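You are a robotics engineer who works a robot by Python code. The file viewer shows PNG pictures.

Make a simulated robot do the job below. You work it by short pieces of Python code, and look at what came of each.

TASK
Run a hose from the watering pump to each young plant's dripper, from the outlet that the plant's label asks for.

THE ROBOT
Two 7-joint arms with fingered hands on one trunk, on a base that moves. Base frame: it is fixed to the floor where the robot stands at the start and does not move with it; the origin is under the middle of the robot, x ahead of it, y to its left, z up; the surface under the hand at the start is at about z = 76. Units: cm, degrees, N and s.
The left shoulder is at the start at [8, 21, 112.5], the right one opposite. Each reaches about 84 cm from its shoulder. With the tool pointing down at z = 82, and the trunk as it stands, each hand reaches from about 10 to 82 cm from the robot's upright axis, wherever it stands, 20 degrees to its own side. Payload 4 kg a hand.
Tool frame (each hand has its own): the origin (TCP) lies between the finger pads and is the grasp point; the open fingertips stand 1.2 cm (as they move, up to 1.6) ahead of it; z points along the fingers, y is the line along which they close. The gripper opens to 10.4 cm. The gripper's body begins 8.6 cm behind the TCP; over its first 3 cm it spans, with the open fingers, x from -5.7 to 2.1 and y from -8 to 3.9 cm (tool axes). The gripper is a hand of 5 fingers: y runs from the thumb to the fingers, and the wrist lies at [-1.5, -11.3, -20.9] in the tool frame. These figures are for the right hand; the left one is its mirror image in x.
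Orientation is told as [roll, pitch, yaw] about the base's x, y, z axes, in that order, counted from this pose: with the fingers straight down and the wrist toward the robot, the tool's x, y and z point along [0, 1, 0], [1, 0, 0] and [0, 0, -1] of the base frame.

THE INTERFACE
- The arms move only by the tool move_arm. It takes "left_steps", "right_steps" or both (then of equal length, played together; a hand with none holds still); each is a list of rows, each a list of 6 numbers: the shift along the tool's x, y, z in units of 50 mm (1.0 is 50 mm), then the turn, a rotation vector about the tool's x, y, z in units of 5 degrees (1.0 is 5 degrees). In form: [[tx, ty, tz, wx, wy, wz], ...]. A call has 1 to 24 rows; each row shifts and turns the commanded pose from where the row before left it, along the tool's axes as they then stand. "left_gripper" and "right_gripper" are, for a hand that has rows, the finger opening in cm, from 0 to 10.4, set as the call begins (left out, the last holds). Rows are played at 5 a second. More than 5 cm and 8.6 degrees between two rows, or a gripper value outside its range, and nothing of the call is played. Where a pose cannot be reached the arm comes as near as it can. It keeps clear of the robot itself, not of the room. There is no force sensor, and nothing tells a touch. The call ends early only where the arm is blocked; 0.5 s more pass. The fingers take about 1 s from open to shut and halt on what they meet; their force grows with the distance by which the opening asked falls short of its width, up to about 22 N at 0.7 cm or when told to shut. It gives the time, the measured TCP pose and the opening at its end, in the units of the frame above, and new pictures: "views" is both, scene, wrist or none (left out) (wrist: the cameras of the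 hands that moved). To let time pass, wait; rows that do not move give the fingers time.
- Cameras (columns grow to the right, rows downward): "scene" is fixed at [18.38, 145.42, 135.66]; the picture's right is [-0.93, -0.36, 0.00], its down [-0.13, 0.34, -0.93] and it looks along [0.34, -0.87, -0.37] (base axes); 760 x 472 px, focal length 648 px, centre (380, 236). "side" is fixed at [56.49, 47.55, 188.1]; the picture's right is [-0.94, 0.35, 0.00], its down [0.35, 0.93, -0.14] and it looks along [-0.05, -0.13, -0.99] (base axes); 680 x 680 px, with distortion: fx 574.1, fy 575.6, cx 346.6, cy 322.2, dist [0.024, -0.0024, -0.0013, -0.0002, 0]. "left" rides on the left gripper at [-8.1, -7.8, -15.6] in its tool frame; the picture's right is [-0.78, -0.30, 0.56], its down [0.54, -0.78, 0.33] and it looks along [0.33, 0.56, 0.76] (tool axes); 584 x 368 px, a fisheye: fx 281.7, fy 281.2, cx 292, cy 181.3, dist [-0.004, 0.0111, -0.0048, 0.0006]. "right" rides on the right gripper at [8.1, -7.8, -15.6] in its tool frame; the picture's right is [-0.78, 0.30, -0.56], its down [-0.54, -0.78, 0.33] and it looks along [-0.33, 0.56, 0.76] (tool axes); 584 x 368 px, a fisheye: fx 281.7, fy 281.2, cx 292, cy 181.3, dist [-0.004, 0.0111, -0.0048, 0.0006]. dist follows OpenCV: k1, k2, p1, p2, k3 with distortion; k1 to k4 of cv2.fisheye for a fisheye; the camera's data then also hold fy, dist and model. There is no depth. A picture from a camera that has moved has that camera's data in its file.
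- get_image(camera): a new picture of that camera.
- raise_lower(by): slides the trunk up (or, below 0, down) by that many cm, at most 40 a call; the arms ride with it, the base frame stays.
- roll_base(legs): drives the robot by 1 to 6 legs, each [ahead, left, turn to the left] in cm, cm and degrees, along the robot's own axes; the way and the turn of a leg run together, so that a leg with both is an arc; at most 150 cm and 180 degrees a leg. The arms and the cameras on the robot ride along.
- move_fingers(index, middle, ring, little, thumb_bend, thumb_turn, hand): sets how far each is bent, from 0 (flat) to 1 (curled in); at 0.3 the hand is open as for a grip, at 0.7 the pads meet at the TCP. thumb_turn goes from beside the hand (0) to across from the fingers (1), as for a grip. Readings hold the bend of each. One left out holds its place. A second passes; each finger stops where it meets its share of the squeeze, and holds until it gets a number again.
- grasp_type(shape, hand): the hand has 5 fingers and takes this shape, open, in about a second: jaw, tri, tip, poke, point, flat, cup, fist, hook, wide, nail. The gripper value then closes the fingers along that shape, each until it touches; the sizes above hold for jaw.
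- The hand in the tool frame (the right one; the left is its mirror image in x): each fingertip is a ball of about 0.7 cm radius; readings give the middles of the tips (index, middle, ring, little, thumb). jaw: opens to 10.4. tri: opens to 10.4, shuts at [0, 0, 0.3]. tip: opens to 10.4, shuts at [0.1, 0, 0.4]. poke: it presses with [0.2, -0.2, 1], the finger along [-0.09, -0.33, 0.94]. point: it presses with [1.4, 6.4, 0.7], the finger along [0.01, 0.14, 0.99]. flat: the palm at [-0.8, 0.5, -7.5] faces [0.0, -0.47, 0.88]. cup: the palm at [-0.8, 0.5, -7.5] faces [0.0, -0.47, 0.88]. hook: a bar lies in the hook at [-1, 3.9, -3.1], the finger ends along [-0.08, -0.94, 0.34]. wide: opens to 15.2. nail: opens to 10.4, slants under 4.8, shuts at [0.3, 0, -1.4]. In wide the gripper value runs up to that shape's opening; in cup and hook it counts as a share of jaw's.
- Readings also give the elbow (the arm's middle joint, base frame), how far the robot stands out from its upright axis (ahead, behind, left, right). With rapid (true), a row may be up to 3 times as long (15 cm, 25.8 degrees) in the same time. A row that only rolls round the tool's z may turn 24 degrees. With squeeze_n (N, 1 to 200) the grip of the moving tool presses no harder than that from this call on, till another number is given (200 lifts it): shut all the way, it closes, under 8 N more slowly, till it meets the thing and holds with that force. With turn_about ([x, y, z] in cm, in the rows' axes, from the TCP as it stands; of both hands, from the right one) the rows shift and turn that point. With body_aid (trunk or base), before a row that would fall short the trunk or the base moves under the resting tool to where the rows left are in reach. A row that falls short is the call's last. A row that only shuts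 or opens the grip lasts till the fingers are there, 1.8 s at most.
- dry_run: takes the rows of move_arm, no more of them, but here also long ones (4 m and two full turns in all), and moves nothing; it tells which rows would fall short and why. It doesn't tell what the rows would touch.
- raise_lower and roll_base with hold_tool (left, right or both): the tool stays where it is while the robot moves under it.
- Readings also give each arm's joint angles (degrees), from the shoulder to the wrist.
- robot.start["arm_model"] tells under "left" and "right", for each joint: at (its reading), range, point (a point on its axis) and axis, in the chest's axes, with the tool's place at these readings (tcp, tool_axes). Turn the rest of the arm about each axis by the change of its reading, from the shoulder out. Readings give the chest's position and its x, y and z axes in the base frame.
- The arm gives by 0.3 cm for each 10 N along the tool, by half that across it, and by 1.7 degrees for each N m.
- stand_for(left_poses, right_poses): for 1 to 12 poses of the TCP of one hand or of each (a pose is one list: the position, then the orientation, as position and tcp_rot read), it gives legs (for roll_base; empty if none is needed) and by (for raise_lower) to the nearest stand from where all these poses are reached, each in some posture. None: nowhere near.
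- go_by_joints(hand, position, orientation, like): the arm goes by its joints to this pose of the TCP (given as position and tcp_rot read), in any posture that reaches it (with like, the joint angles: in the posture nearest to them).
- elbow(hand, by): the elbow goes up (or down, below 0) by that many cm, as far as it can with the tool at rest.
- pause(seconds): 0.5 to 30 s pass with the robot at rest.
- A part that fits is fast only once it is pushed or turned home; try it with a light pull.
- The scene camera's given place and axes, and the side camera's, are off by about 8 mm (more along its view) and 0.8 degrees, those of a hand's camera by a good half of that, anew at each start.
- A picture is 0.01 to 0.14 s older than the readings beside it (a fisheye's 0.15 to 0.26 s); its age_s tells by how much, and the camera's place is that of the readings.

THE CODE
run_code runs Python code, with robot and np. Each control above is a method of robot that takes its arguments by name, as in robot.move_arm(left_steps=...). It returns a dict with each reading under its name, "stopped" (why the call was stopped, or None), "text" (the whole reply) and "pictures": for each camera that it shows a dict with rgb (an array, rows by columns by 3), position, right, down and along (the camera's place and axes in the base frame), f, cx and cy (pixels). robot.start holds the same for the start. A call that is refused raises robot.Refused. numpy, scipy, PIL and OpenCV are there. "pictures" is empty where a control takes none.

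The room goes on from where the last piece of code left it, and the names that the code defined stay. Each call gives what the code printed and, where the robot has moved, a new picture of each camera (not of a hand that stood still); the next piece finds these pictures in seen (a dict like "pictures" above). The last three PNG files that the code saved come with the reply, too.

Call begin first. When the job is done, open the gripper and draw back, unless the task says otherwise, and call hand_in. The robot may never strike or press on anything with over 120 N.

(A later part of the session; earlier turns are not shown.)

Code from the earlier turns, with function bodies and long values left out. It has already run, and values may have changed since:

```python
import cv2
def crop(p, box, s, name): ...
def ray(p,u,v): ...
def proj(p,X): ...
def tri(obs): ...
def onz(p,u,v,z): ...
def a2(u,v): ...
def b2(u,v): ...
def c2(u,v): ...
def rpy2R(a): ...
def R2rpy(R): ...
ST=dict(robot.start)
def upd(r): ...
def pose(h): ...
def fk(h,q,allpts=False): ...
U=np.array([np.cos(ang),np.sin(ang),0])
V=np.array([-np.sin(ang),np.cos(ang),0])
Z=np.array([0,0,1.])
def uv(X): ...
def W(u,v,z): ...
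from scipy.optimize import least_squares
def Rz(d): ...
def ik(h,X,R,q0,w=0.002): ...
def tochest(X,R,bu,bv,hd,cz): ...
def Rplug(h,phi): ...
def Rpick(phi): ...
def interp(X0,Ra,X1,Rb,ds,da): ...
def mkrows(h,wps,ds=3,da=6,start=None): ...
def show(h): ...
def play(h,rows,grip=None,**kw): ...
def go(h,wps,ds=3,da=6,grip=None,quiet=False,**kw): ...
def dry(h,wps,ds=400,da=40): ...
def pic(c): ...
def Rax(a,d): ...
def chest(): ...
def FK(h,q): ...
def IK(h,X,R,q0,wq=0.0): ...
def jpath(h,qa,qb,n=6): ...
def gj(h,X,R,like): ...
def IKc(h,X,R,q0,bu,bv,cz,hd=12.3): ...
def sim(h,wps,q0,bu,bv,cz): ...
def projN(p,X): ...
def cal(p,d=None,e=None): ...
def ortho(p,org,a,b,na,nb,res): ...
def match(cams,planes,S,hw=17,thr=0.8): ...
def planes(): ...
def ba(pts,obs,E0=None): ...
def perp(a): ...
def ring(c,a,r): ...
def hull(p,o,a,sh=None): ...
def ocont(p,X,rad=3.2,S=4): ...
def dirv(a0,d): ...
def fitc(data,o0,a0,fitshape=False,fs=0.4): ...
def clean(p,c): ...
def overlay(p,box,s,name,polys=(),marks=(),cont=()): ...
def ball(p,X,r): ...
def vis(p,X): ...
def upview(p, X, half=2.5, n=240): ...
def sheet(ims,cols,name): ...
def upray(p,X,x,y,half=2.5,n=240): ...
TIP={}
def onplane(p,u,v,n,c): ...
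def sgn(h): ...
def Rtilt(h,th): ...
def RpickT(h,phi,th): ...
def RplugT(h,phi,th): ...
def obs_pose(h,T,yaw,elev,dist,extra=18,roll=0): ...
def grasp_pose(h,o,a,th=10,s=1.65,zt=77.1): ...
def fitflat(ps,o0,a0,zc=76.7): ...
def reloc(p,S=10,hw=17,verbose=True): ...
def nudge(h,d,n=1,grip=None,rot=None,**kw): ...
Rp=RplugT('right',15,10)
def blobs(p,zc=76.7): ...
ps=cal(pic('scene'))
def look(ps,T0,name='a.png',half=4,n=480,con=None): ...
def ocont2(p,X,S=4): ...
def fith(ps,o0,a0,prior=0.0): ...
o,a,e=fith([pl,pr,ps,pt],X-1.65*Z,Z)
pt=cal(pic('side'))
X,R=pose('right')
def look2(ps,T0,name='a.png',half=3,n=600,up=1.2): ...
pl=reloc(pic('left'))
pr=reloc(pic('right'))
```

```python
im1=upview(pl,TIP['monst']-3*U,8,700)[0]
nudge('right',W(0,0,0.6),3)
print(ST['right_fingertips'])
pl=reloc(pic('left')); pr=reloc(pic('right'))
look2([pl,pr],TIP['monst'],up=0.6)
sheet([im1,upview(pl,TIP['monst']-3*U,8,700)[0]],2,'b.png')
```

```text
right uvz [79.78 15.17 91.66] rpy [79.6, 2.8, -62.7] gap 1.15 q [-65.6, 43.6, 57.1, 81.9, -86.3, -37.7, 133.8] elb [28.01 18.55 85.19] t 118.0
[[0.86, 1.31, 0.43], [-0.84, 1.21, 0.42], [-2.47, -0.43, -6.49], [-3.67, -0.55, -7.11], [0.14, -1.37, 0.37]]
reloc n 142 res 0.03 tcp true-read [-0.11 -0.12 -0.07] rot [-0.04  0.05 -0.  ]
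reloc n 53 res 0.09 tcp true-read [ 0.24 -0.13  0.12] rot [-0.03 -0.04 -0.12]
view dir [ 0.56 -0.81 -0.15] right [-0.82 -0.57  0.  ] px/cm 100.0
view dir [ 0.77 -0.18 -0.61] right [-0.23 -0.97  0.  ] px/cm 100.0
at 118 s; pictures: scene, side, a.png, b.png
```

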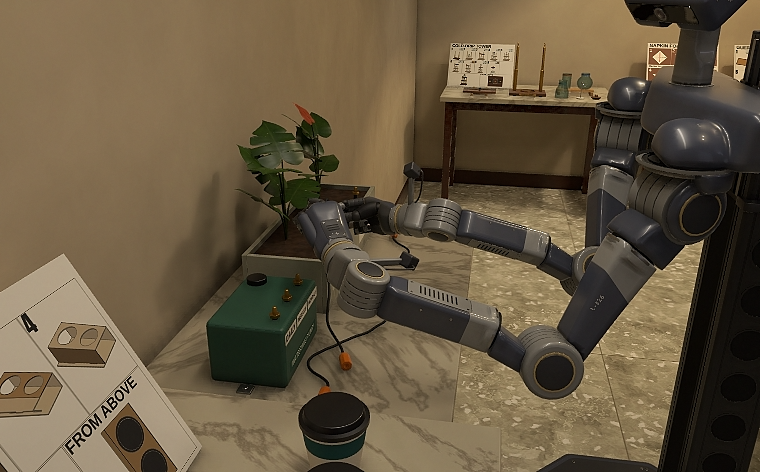

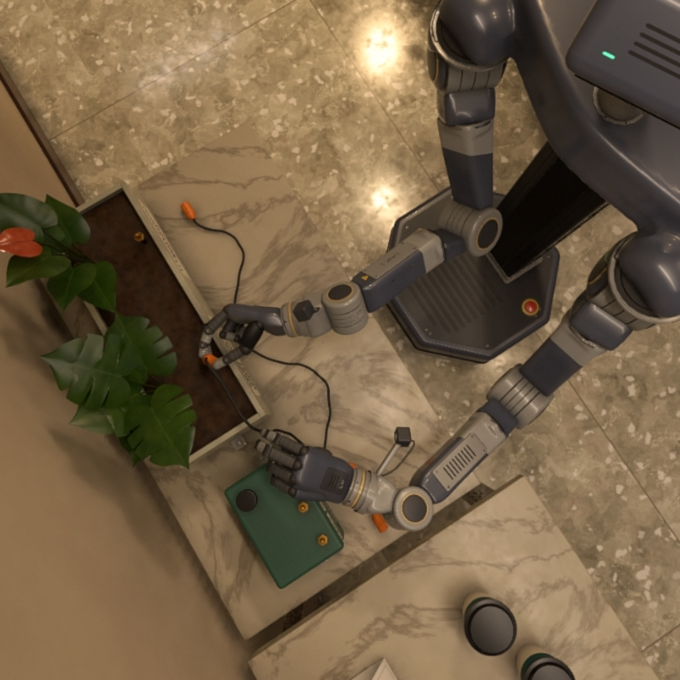

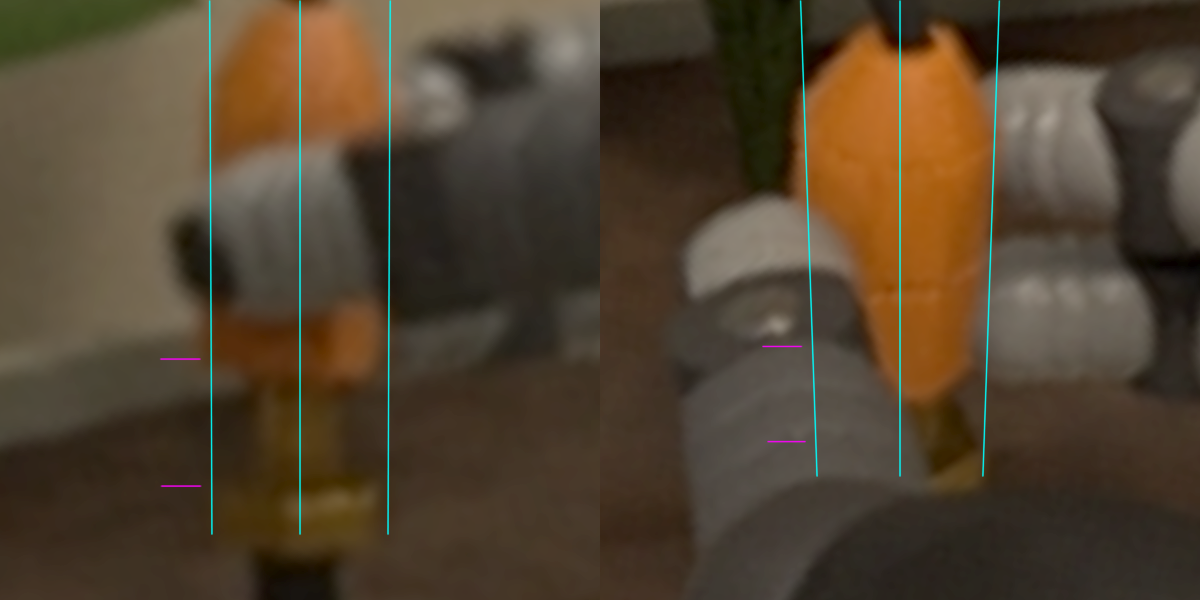

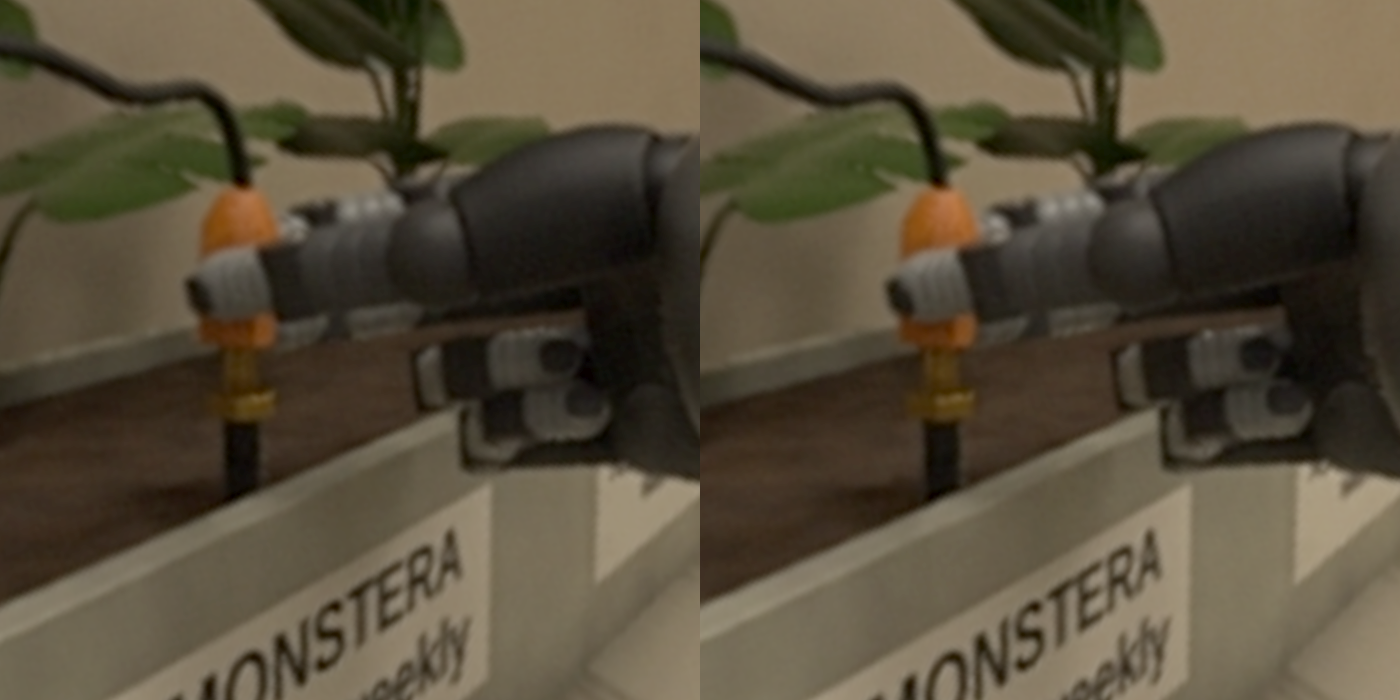

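```python
nudge('right',W(0,0,0.5),2)
pl0=reloc(pic('left')); pr0=reloc(pic('right'))
nudge('right',W(0.0,-0.2,0.0),1)
print(ST['right_fingertips'])
pl=reloc(pic('left')); pr=reloc(pic('right'))
look2([pl0,pr0,pl,pr],TIP['monst'],up=0.9)
```

```text
right uvz [79.85 15.18 92.06] rpy [79.4, 2.8, -62.8] gap 1.15 q [-66.0, 44.9, 58.2, 82.2, -86.3, -37.2, 132.4] elb [28.19 19.38 85.69] t 118.9
reloc n 142 res 0.03 tcp true-read [-0.09 -0.11 -0.07] rot [-0.06  0.05 -0.02]
reloc n 65 res 0.08 tcp true-read [ 0.2  -0.07  0.17] rot [ 0.04  0.09 -0.13]
right uvz [80.04 14.92 91.88] rpy [79.5, 2.9, -62.7] gap 1.13 q [-66.0, 44.8, 58.3, 82.6, -85.9, -37.1, 131.9] elb [28.14 19.28 85.52] t 119.5
[[0.86, 1.31, 0.43], [-0.74, 1.31, 0.41], [-2.47, -0.43, -6.49], [-3.67, -0.55, -7.11], [-0.13, -1.44, 0.34]]
reloc n 144 res 0.03 tcp true-read [-0.09 -0.14 -0.07] rot [-0.04  0.05 -0.02]
reloc n 60 res 0.09 tcp true-read [ 0.26 -0.14  0.14] rot [ 0.03  0.17 -0.11]
view dir [ 0.56 -0.82 -0.14] right [-0.83 -0.56  0.  ] px/cm 100.0
view dir [ 0.76 -0.18 -0.63] right [-0.23 -0.97  0.  ] px/cm 100.0
view dir [ 0.56 -0.82 -0.14] right [-0.83 -0.57  0.  ] px/cm 100.0
view dir [ 0.76 -0.17 -0.63] right [-0.22 -0.97  0.  ] px/cm 100.0
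at 120 s; pictures: scene, right, side, a.png
```

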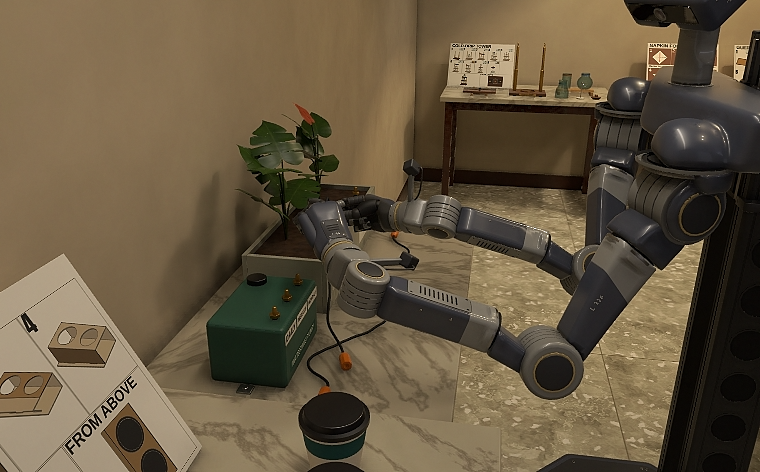

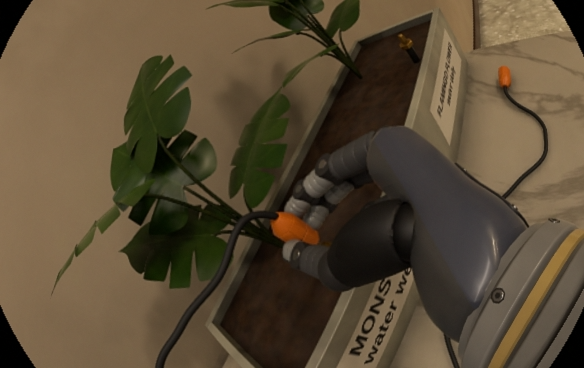

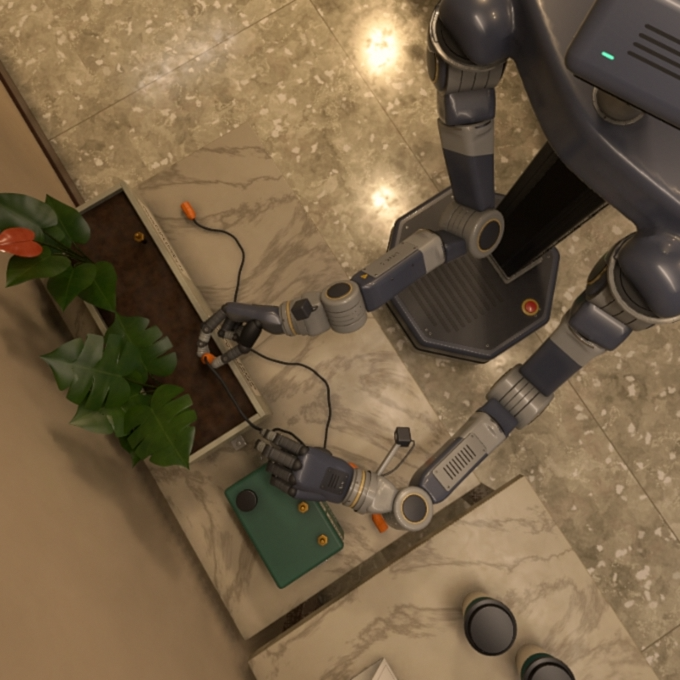

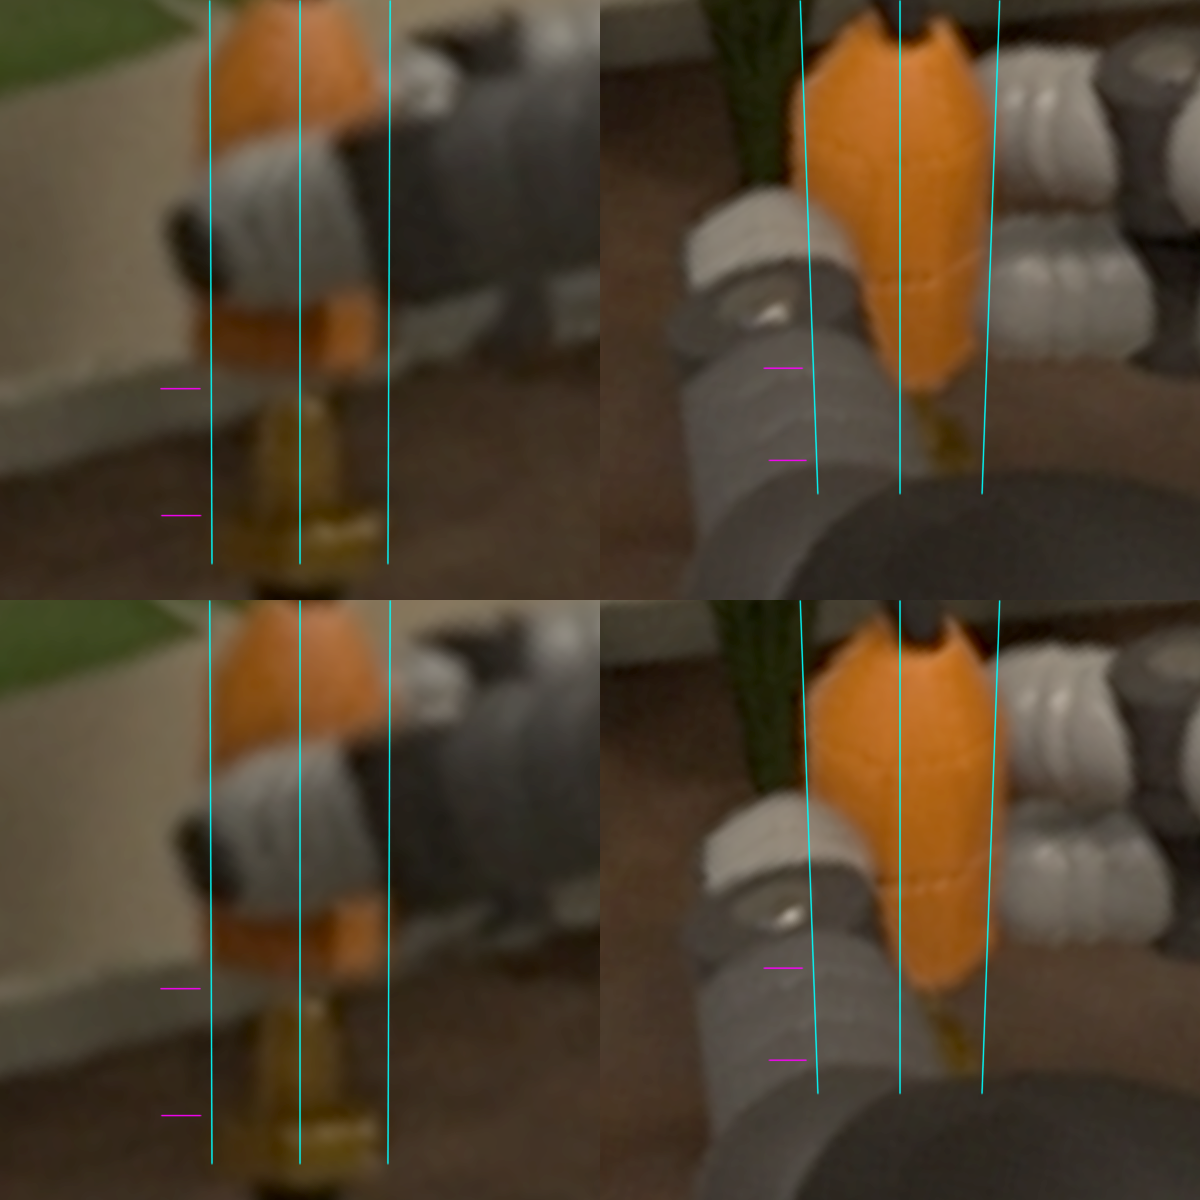

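```python
nudge('right',W(-0.05,0,-0.4),2)
nudge('right',W(0,0,-0.4),2)
nudge('right',W(0,0,-0.4),2)
print(ST['right_fingertips'])
pl=reloc(pic('left')); pr=reloc(pic('right'))
look2([pl,pr],TIP['monst'],up=0.6)
```

```text
right uvz [79.88 14.9  91.68] rpy [79.5, 2.8, -62.9] gap 1.13 q [-66.1, 44.1, 58.3, 82.5, -86.0, -37.0, 132.6] elb [27.98 18.82 84.81] t 120.2
right uvz [79.7  15.11 91.27] rpy [79.5, 2.8, -62.6] gap 1.16 q [-66.1, 43.7, 58.3, 82.2, -86.3, -37.0, 133.6] elb [27.86 19.01 85.12] t 120.9
right uvz [79.7  14.9  91.07] rpy [79.6, 2.7, -62.7] gap 1.14 q [-66.0, 43.3, 58.1, 81.8, -86.7, -36.9, 134.6] elb [27.87 18.79 84.93] t 121.5
[[0.86, 1.31, 0.43], [-1.03, 1.13, 0.31], [-2.47, -0.43, -6.49], [-3.67, -0.55, -7.11], [0.16, -1.48, 0.37]]
reloc n 139 res 0.03 tcp true-read [-0.11 -0.12 -0.04] rot [-0.02  0.07 -0.01]
reloc n 54 res 0.1 tcp true-read [ 0.28 -0.12  0.07] rot [-0.    0.17 -0.15]
view dir [ 0.56 -0.81 -0.15] right [-0.82 -0.57  0.  ] px/cm 100.0
view dir [ 0.78 -0.18 -0.6 ] right [-0.22 -0.98  0.  ] px/cm 100.0
at 122 s; pictures: scene, right, side, a.png
```

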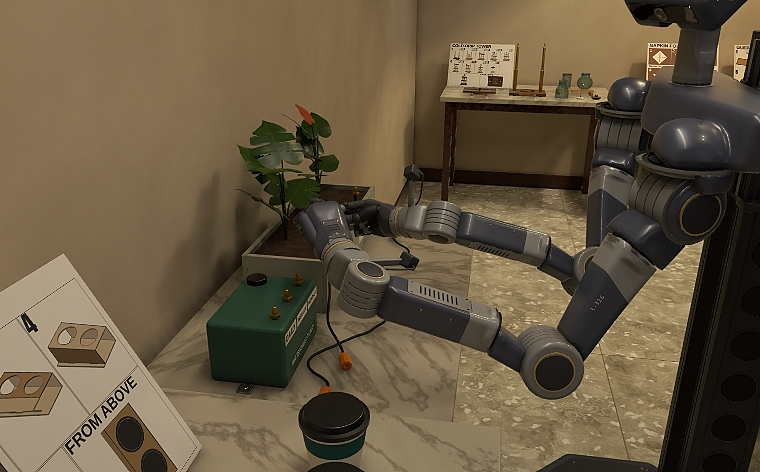

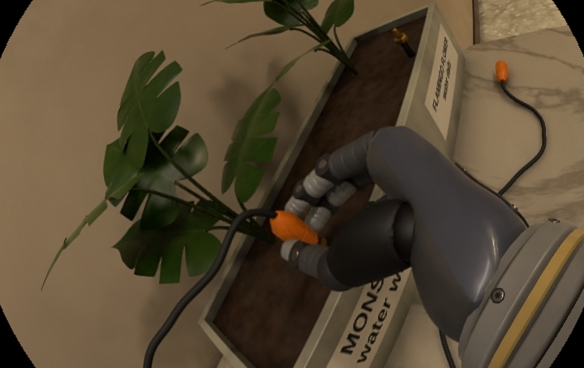

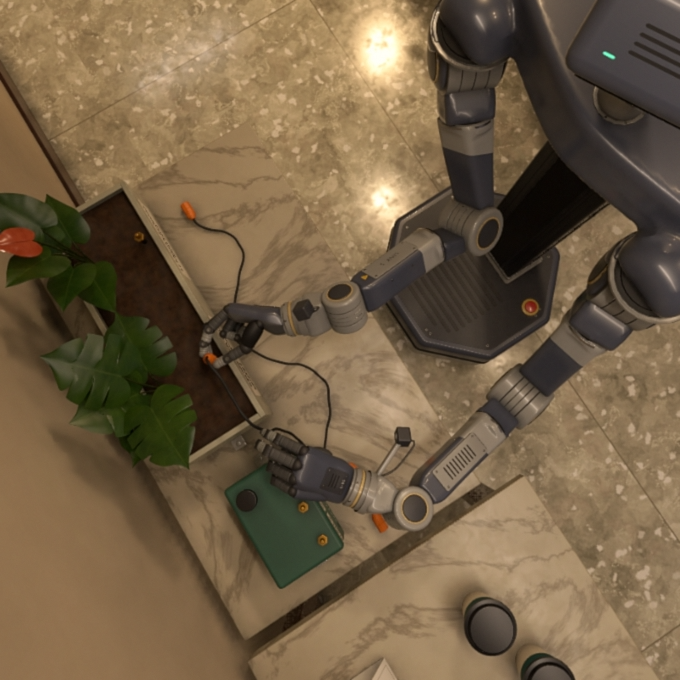

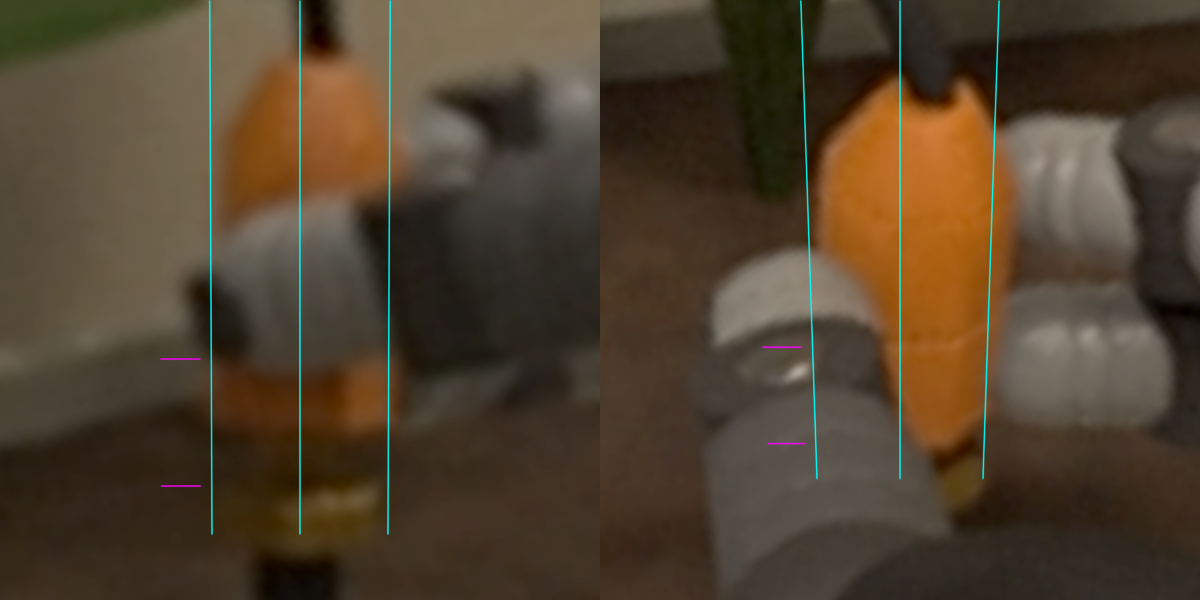

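```python
nudge('right',W(0.05,0.08,-0.4),2)
nudge('right',W(0,0,-0.4),2)
print(ST['right_fingertips'])
pl=reloc(pic('left')); pr=reloc(pic('right'))
look2([pl,pr],TIP['monst'],up=0.3)
```

```text
right uvz [79.91 15.   90.9 ] rpy [79.8, 2.9, -62.8] gap 1.14 q [-65.8, 43.0, 57.9, 81.3, -87.3, -36.9, 135.8] elb [27.94 18.28 84.56] t 122.4
right uvz [79.75 14.91 90.51] rpy [79.9, 2.8, -62.8] gap 1.13 q [-65.7, 42.3, 57.8, 80.9, -87.6, -36.7, 136.8] elb [28.07 18.46 84.54] t 123.2
[[0.86, 1.31, 0.43], [-0.81, 1.2, 0.27], [-2.47, -0.43, -6.49], [-3.67, -0.55, -7.11], [0.16, -1.48, 0.37]]
reloc n 137 res 0.04 tcp true-read [-0.14 -0.12 -0.04] rot [-0.04  0.06  0.01]
reloc n 67 res 0.07 tcp true-read [ 0.15 -0.16  0.08] rot [-0.04  0.18 -0.05]
view dir [ 0.56 -0.81 -0.16] right [-0.82 -0.57  0.  ] px/cm 100.0
view dir [ 0.79 -0.18 -0.59] right [-0.22 -0.98  0.  ] px/cm 100.0
at 123 s; pictures: scene, right, side, a.png
```

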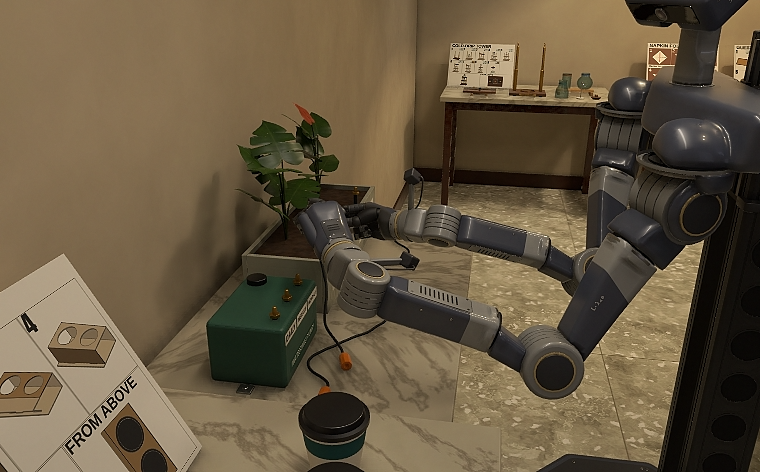

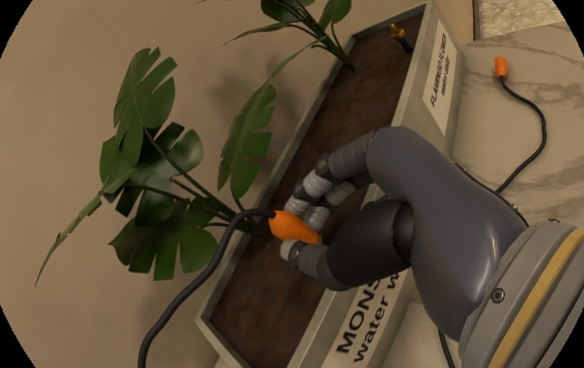

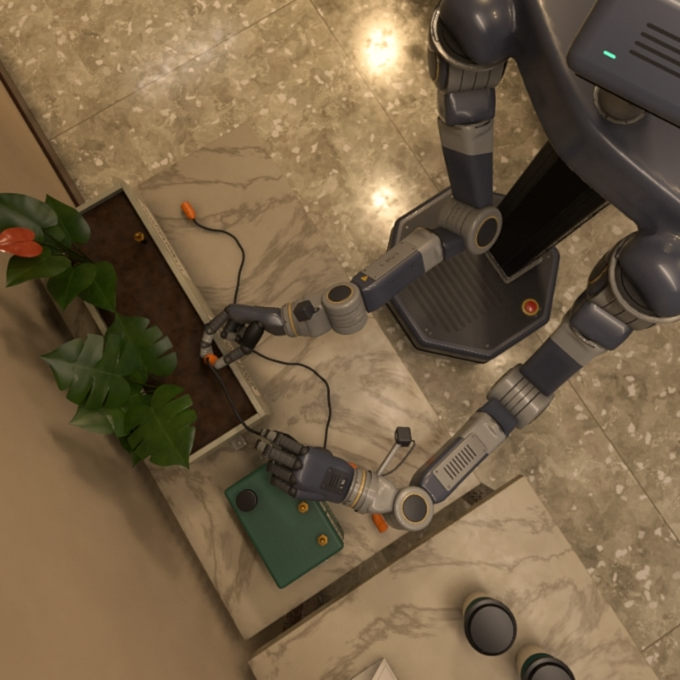

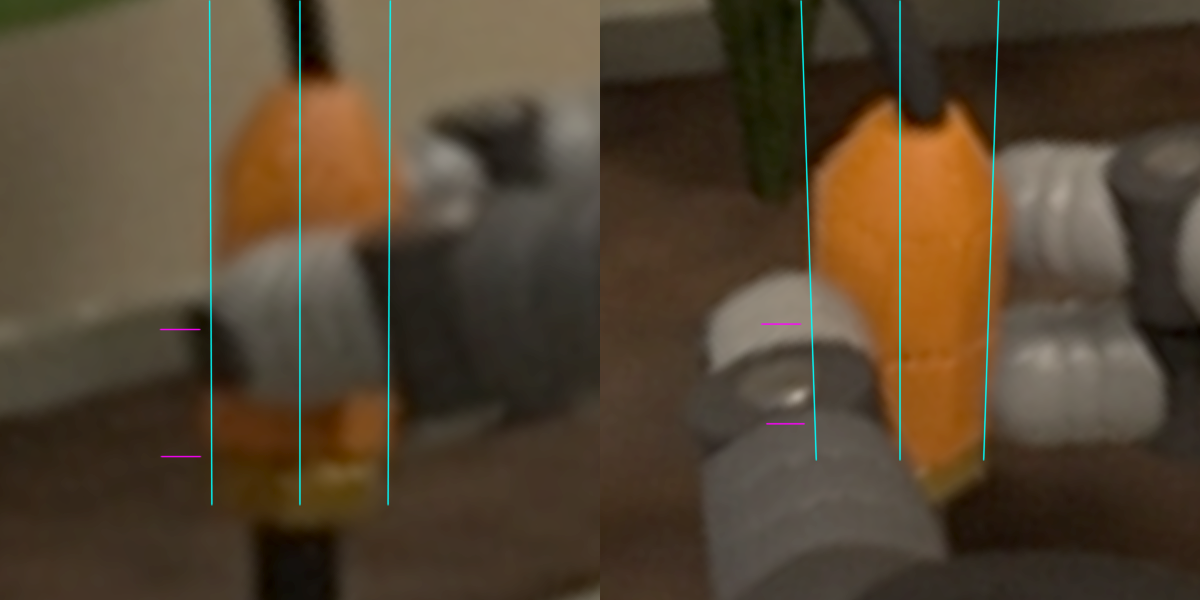

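```python
pa=pl
nudge('right',W(0.05,0.04,-0.4),2)
pb=reloc(pic('left')); print(ST['right_fingertips'])
nudge('right',W(0,0,0.8),3)
pc=reloc(pic('left')); print(ST['right_fingertips'])
nudge('right',W(0,0,0.45),3)
pd=reloc(pic('left')); print(ST['right_fingertips'])
look2([pa,pb,pc,pd],TIP['monst'],up=0.3)
```

```text
right uvz [79.75 14.97 90.39] rpy [80.1, 2.7, -62.7] gap 1.13 q [-65.6, 42.1, 57.5, 80.6, -88.2, -36.7, 137.9] elb [28.04 18.19 84.36] t 123.9
reloc n 135 res 0.04 tcp true-read [-0.02  0.1  -0.02] rot [-0.11  0.08  0.11]
[[0.86, 1.31, 0.43], [-0.81, 1.2, 0.27], [-2.47, -0.43, -6.49], [-3.67, -0.55, -7.11], [0.16, -1.48, 0.37]]
right uvz [79.69 15.17 90.41] rpy [79.4, 2.9, -62.8] gap 1.17 q [-65.6, 42.7, 57.6, 81.0, -87.1, -37.1, 136.0] elb [27.68 18.31 84.69] t 124.7
reloc n 135 res 0.04 tcp true-read [-0.04 -0.06 -0.09] rot [-0.09  0.04  0.15]
[[0.86, 1.31, 0.43], [-0.79, 1.31, 0.31], [-2.47, -0.43, -6.49], [-3.67, -0.55, -7.11], [-0.08, -1.39, 0.34]]
right uvz [79.75 15.03 90.52] rpy [79.1, 2.9, -62.9] gap 1.18 q [-65.7, 43.0, 57.7, 81.1, -86.7, -37.4, 135.1] elb [27.85 18.4  84.71] t 125.4
reloc n 136 res 0.03 tcp true-read [-0.02 -0.05 -0.07] rot [-0.07  0.06  0.14]
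[[0.86, 1.31, 0.43], [-0.79, 1.31, 0.31], [-2.47, -0.43, -6.49], [-3.67, -0.55, -7.11], [-0.22, -1.43, 0.28]]
view dir [ 0.56 -0.81 -0.16] right [-0.82 -0.57  0.  ] px/cm 100.0
view dir [ 0.56 -0.81 -0.16] right [-0.82 -0.57  0.  ] px/cm 100.0
view dir [ 0.56 -0.81 -0.16] right [-0.82 -0.57  0.  ] px/cm 100.0
view dir [ 0.56 -0.81 -0.16] right [-0.82 -0.57  0.  ] px/cm 100.0
at 125 s; pictures: scene, side, a.png
```

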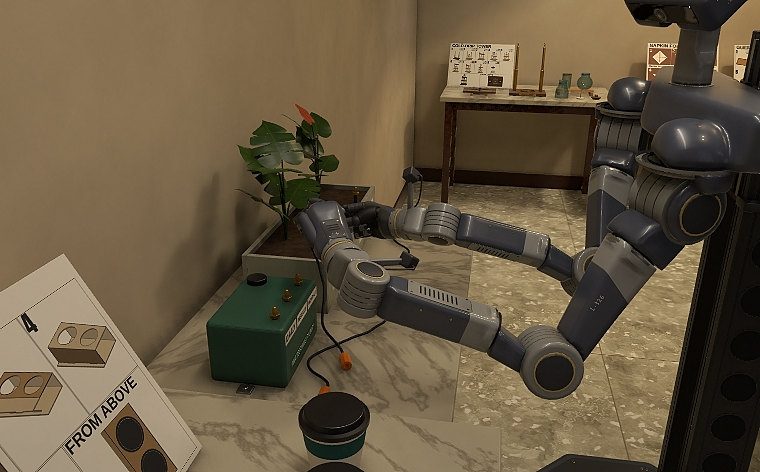

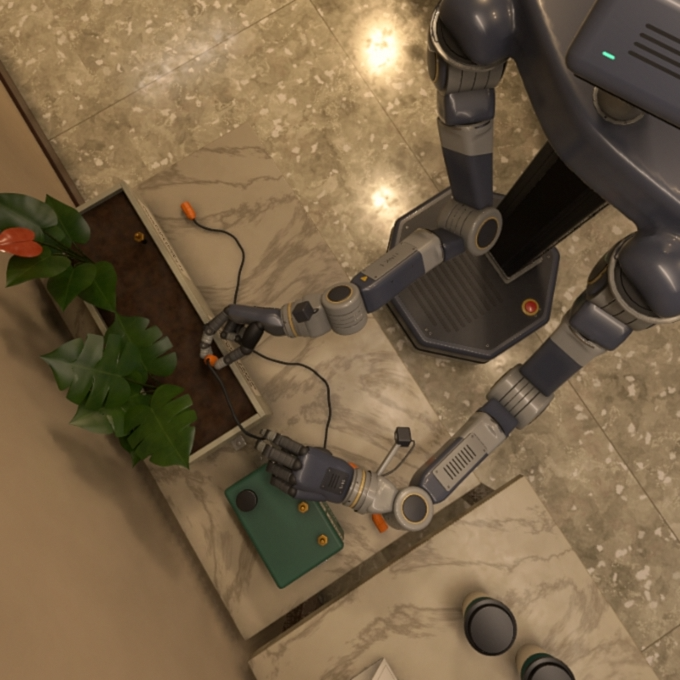

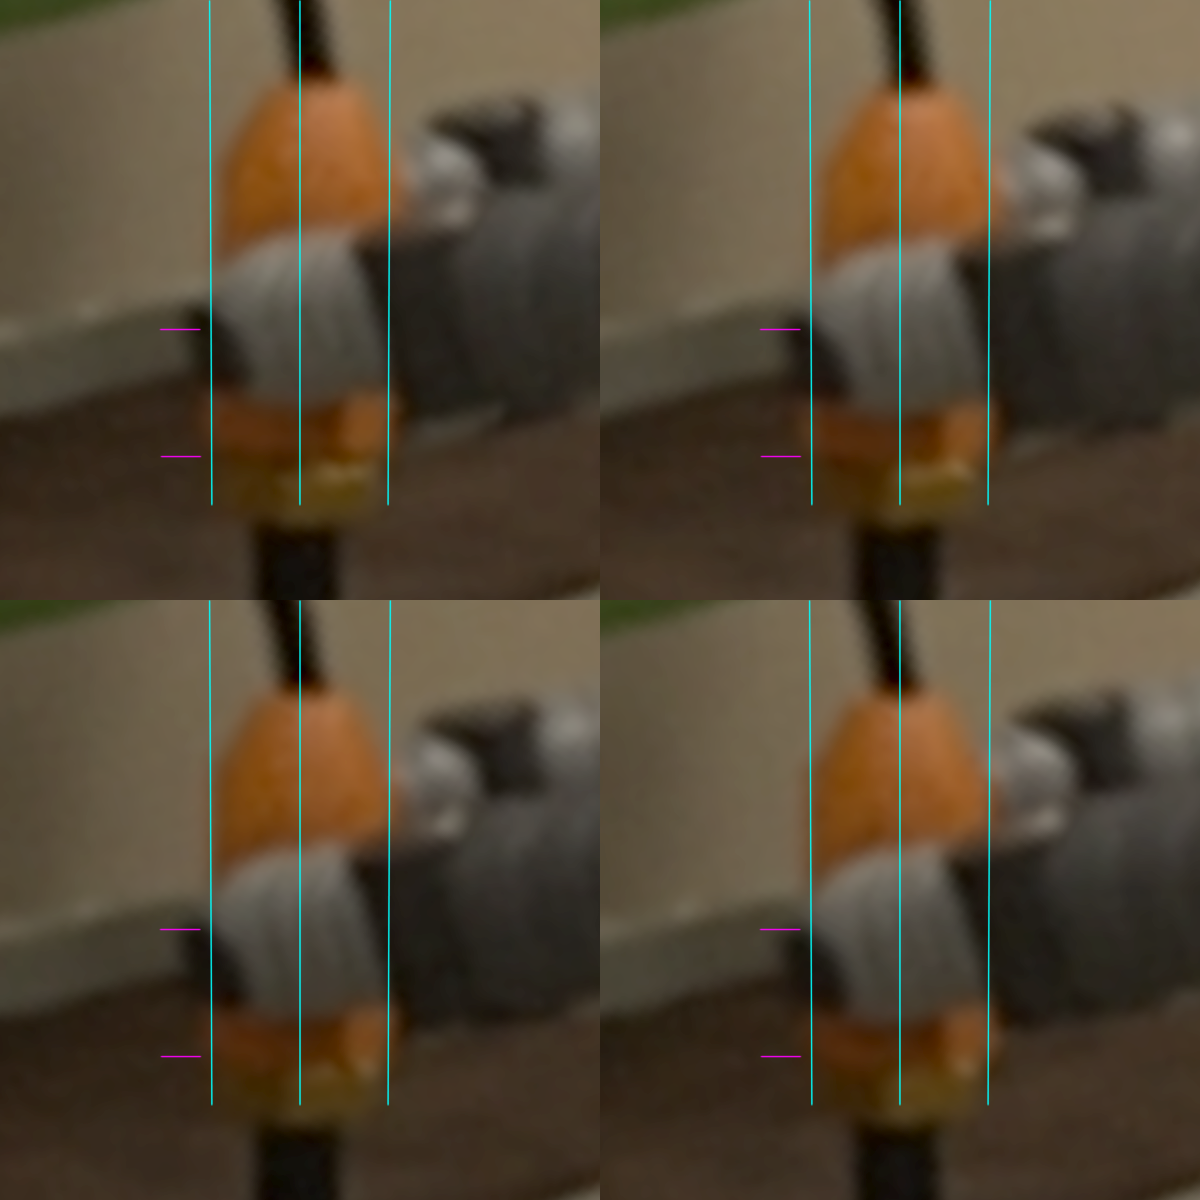

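```python
nudge('right',W(0,0,-0.3),1)
nudge('right',[0,0,0],1,grip=3.6)
X,R=pose('right')
nudge('right',-4*R[:,2],5)
pl=reloc(pic('left')); pr=reloc(pic('right'))
look2([pl,pr],TIP['monst'],up=0.3)
o,a,e=fith([pl,pr],TIP['monst']-1.3*Z,Z); print(uv(o-TIP['monst']),uv(a),e)
```

```text
right uvz [79.75 15.03 90.49] rpy [79.3, 2.8, -62.8] gap 1.18 q [-65.6, 42.8, 57.5, 81.0, -86.9, -37.3, 135.7] elb [28.04 18.61 84.74] t 126.1
right uvz [79.97 15.04 90.61] rpy [79.4, 2.9, -62.9] gap 3.59 q [-65.5, 42.8, 57.4, 80.9, -87.0, -37.2, 135.7] elb [28.23 18.39 84.82] t 127.6
right uvz [76.14 14.07 91.47] rpy [79.4, 2.9, -62.9] gap 3.59 q [-73.1, 38.6, 61.1, 90.9, -81.6, -39.6, 130.3] elb [24.95 17.88 83.55] t 129.0
reloc n 155 res 0.03 tcp true-read [-0.07 -0.12  0.06] rot [-0.03  0.05 -0.02]
reloc n 60 res 0.08 tcp true-read [ 0.22 -0.17  0.09] rot [-0.18  0.02 -0.13]
view dir [ 0.56 -0.81 -0.16] right [-0.82 -0.57  0.  ] px/cm 100.0
view dir [ 0.83 -0.11 -0.54] right [-0.13 -0.99  0.  ] px/cm 100.0
[-0.1  -0.06 -1.3 ] [ 0.06 -0.    1.  ] 0.5028699228430753
at 129 s; pictures: scene, right, side, a.png
```

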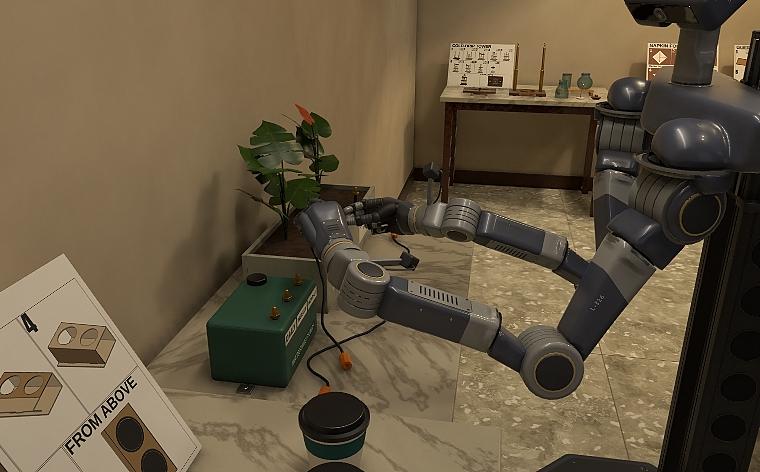

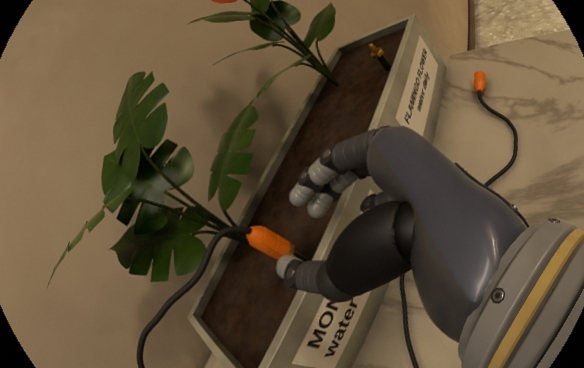

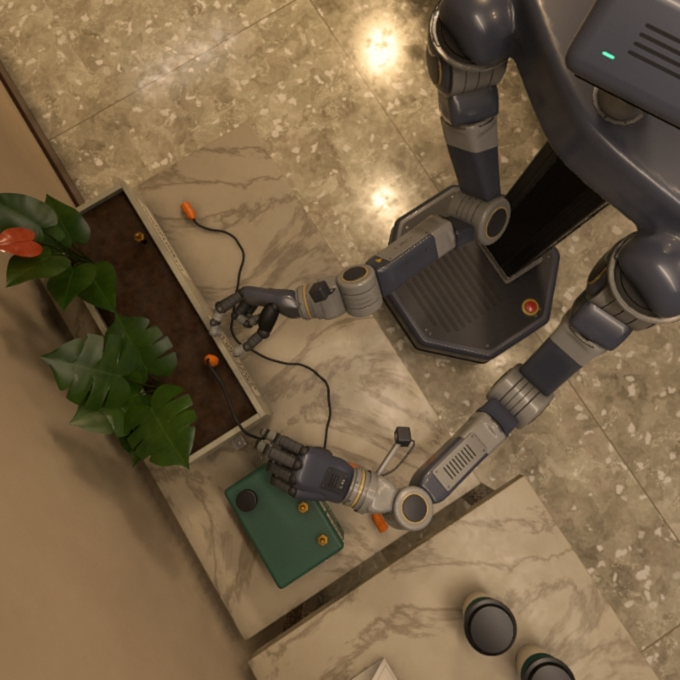

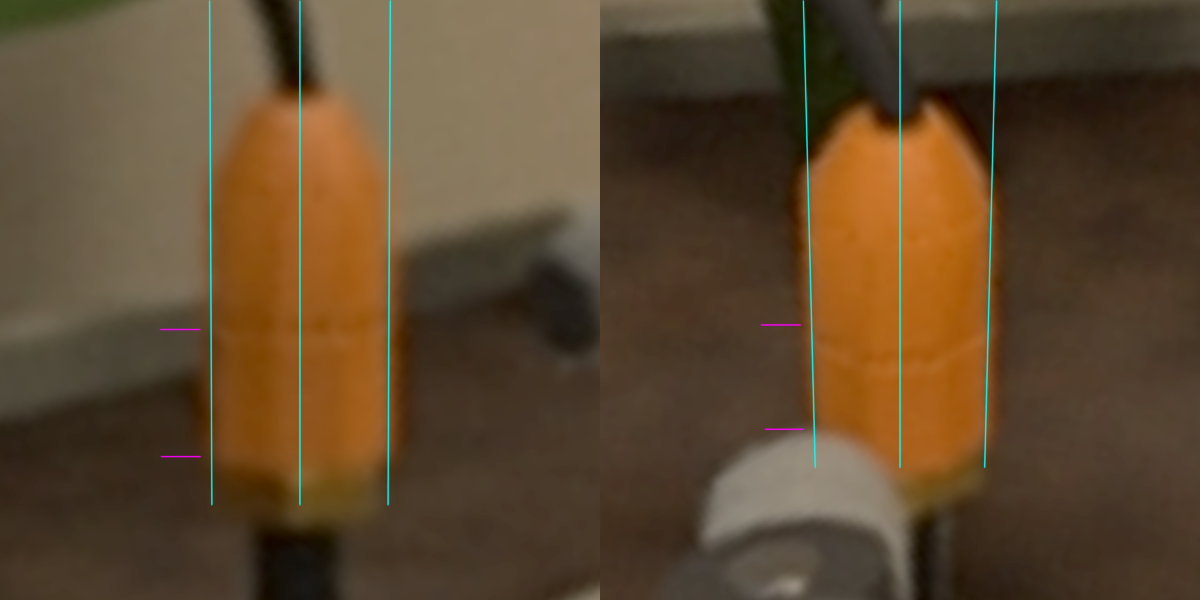

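```python
wr=[(W(72,8,95),Rp),(W(65,0,92),Rax(V,-25)@Rpick(5))]
r=dry('right',wr,10,10)
if 'every row' in r['text']: go('right',wr)
wl=[(W(68,48,95),Rax(V,-25)@Rpick(0))]
r=dry('left',wl,10,10)
if 'every row' in r['text']: go('left',wl,grip=3.2)
B=[(c,a) for c,a,n in blobs(cal(pic('side'))) if 50<c@U<78 and c@V>30]; print([(uv(c),uv(a)) for c,a in B])
pl=reloc(pic('left'))
```

```text
every row is in reach
right fingertips at the last pose, as now bent (base frame): [[65.7, 15.4, 92.5], [66.1, 13.7, 92.6], [61.5, 10.6, 96.7], [61.4, 9.5, 97.2], [61.5, 13.0, 90.4]]
right uvz [65.09 -0.22 91.73] rpy [-2.3, -24.9, 18.4] gap 3.59 q [-26.1, 29.8, 37.7, 124.0, 1.8, -88.4, -23.6] elb [33.16  6.94 80.79] t 133.5
   err [ 0.09 -0.22 -0.27] [0.02 0.01 0.6 ]
every row is in reach
left fingertips at the last pose, as now bent (base frame): [[57.9, 60.8, 95.3], [57.5, 62.6, 95.3], [52.5, 63.1, 99.7], [52.0, 64.2, 100.1], [54.5, 61.0, 93.9]]
left uvz [67.69 47.98 95.17] rpy [-0.4, -25.0, 12.8] gap 3.04 q [36.8, 38.2, -25.3, 117.0, 21.0, -87.0, 5.9] elb [34.73 52.99 82.86] t 136.5
   err [-0.31 -0.02  0.17] [-0.35 -0.08  0.33]
[(array([70.53, 44.84, 76.7 ]), array([ 0.34, -0.94,  0.  ])), (array([71.69, 55.45, 76.7 ]), array([-0.01, -1.  ,  0.  ]))]
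reloc n 190 res 0.05 tcp true-read [-0.03 -0.01  0.03] rot [-0.21 -0.02  0.07]
at 136 s; pictures: scene, right, left, side
```

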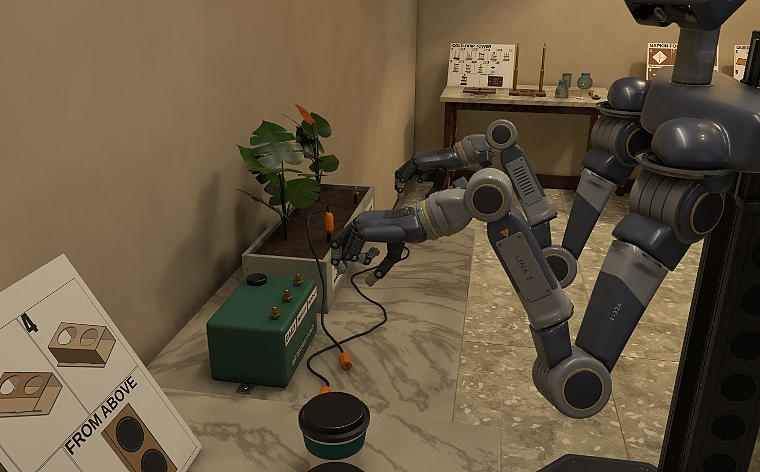

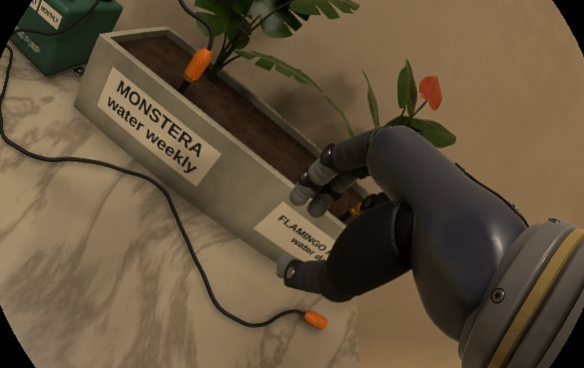

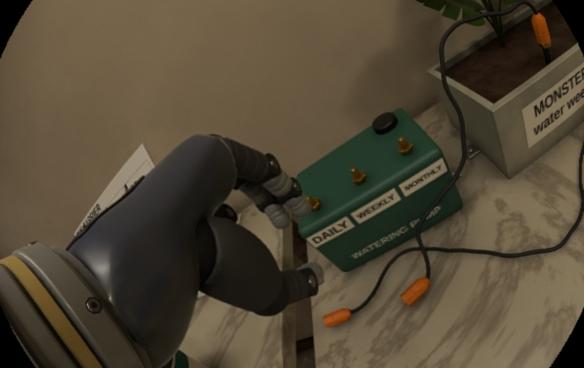

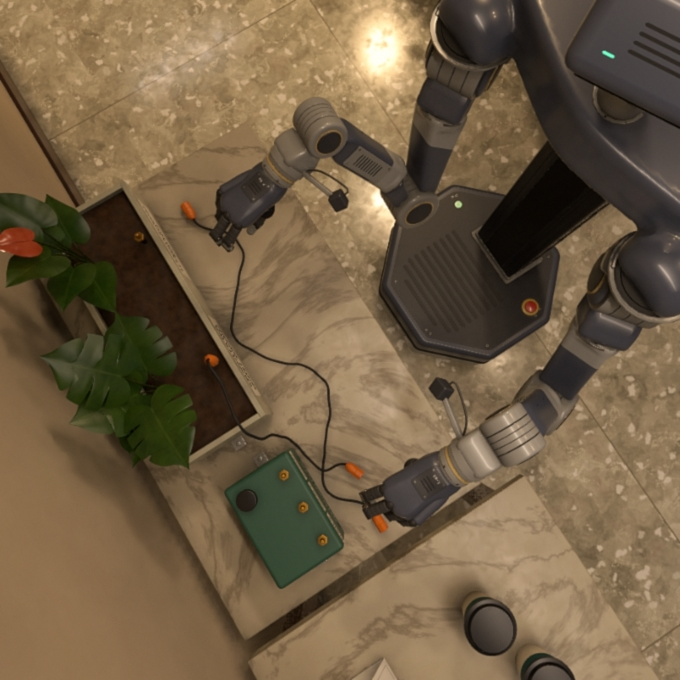

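```python
c,a=B[0]; a=a*np.sign(-a@V)
o,a,e=fitflat([pl,cal(pic('side'))],c-1.7*a,a); print(uv(o),uv(a),e)
Xg,Rg=grasp_pose('left',o,a,zt=77.2); print(uv(Xg),R2rpy(Rg))
wl=[(Xg+10*Z-2*U,Rg),(Xg+4*Z,Rg)]
r=dry('left',wl+[(Xg,Rg)],10,10)
go('left',wl,ds=2)
p=reloc(pic('left')); o,a,e=fitflat([p],o,a); print(uv(o),uv(a),e)
X,R=p['tcp']; print(ST['left_fingertips'])
overlay(p,(230,150,410,310),5,'a.png',[hull(p,o,a)[1]]+[ball(p,X+R@np.array(ST['left_fingertips'][i]),0.7) for i in(0,1,4)])
```

```text
[69.94 46.38 76.7 ] [ 0.36 -0.93  0.  ] 0.1547858367745789
[70.55 44.79 77.2 ] [10.   0.  33.2]
every row is in reach
left fingertips at the last pose, as now bent (base frame): [[61.9, 59.4, 76.4], [60.9, 60.9, 76.8], [58.1, 59.7, 82.9], [57.4, 60.6, 83.6], [57.4, 57.6, 76.7]]
left uvz [70.7  44.73 80.72] rpy [10.1, -0.1, 33.0] gap 3.04 q [20.5, 42.1, -36.7, 90.0, -4.0, -98.4, 30.2] elb [38.93 49.73 84.04] t 138.9
   err [ 0.15 -0.06 -0.48] [ 0.14 -0.03 -0.2 ]
reloc n 54 res 0.17 tcp true-read [ 0.01 -0.14 -0.04] rot [0.16 0.25 0.1 ]
[69.95 46.45 76.7 ] [ 0.35 -0.94  0.  ] 0.21254202261273747
[[-0.87, 2.28, 0.42], [0.89, 2.36, 0.27], [2.58, -0.64, -5.63], [3.64, -0.78, -6.17], [-0.04, -2.42, 0.39]]
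at 139 s; pictures: scene, left, side, a.png
```

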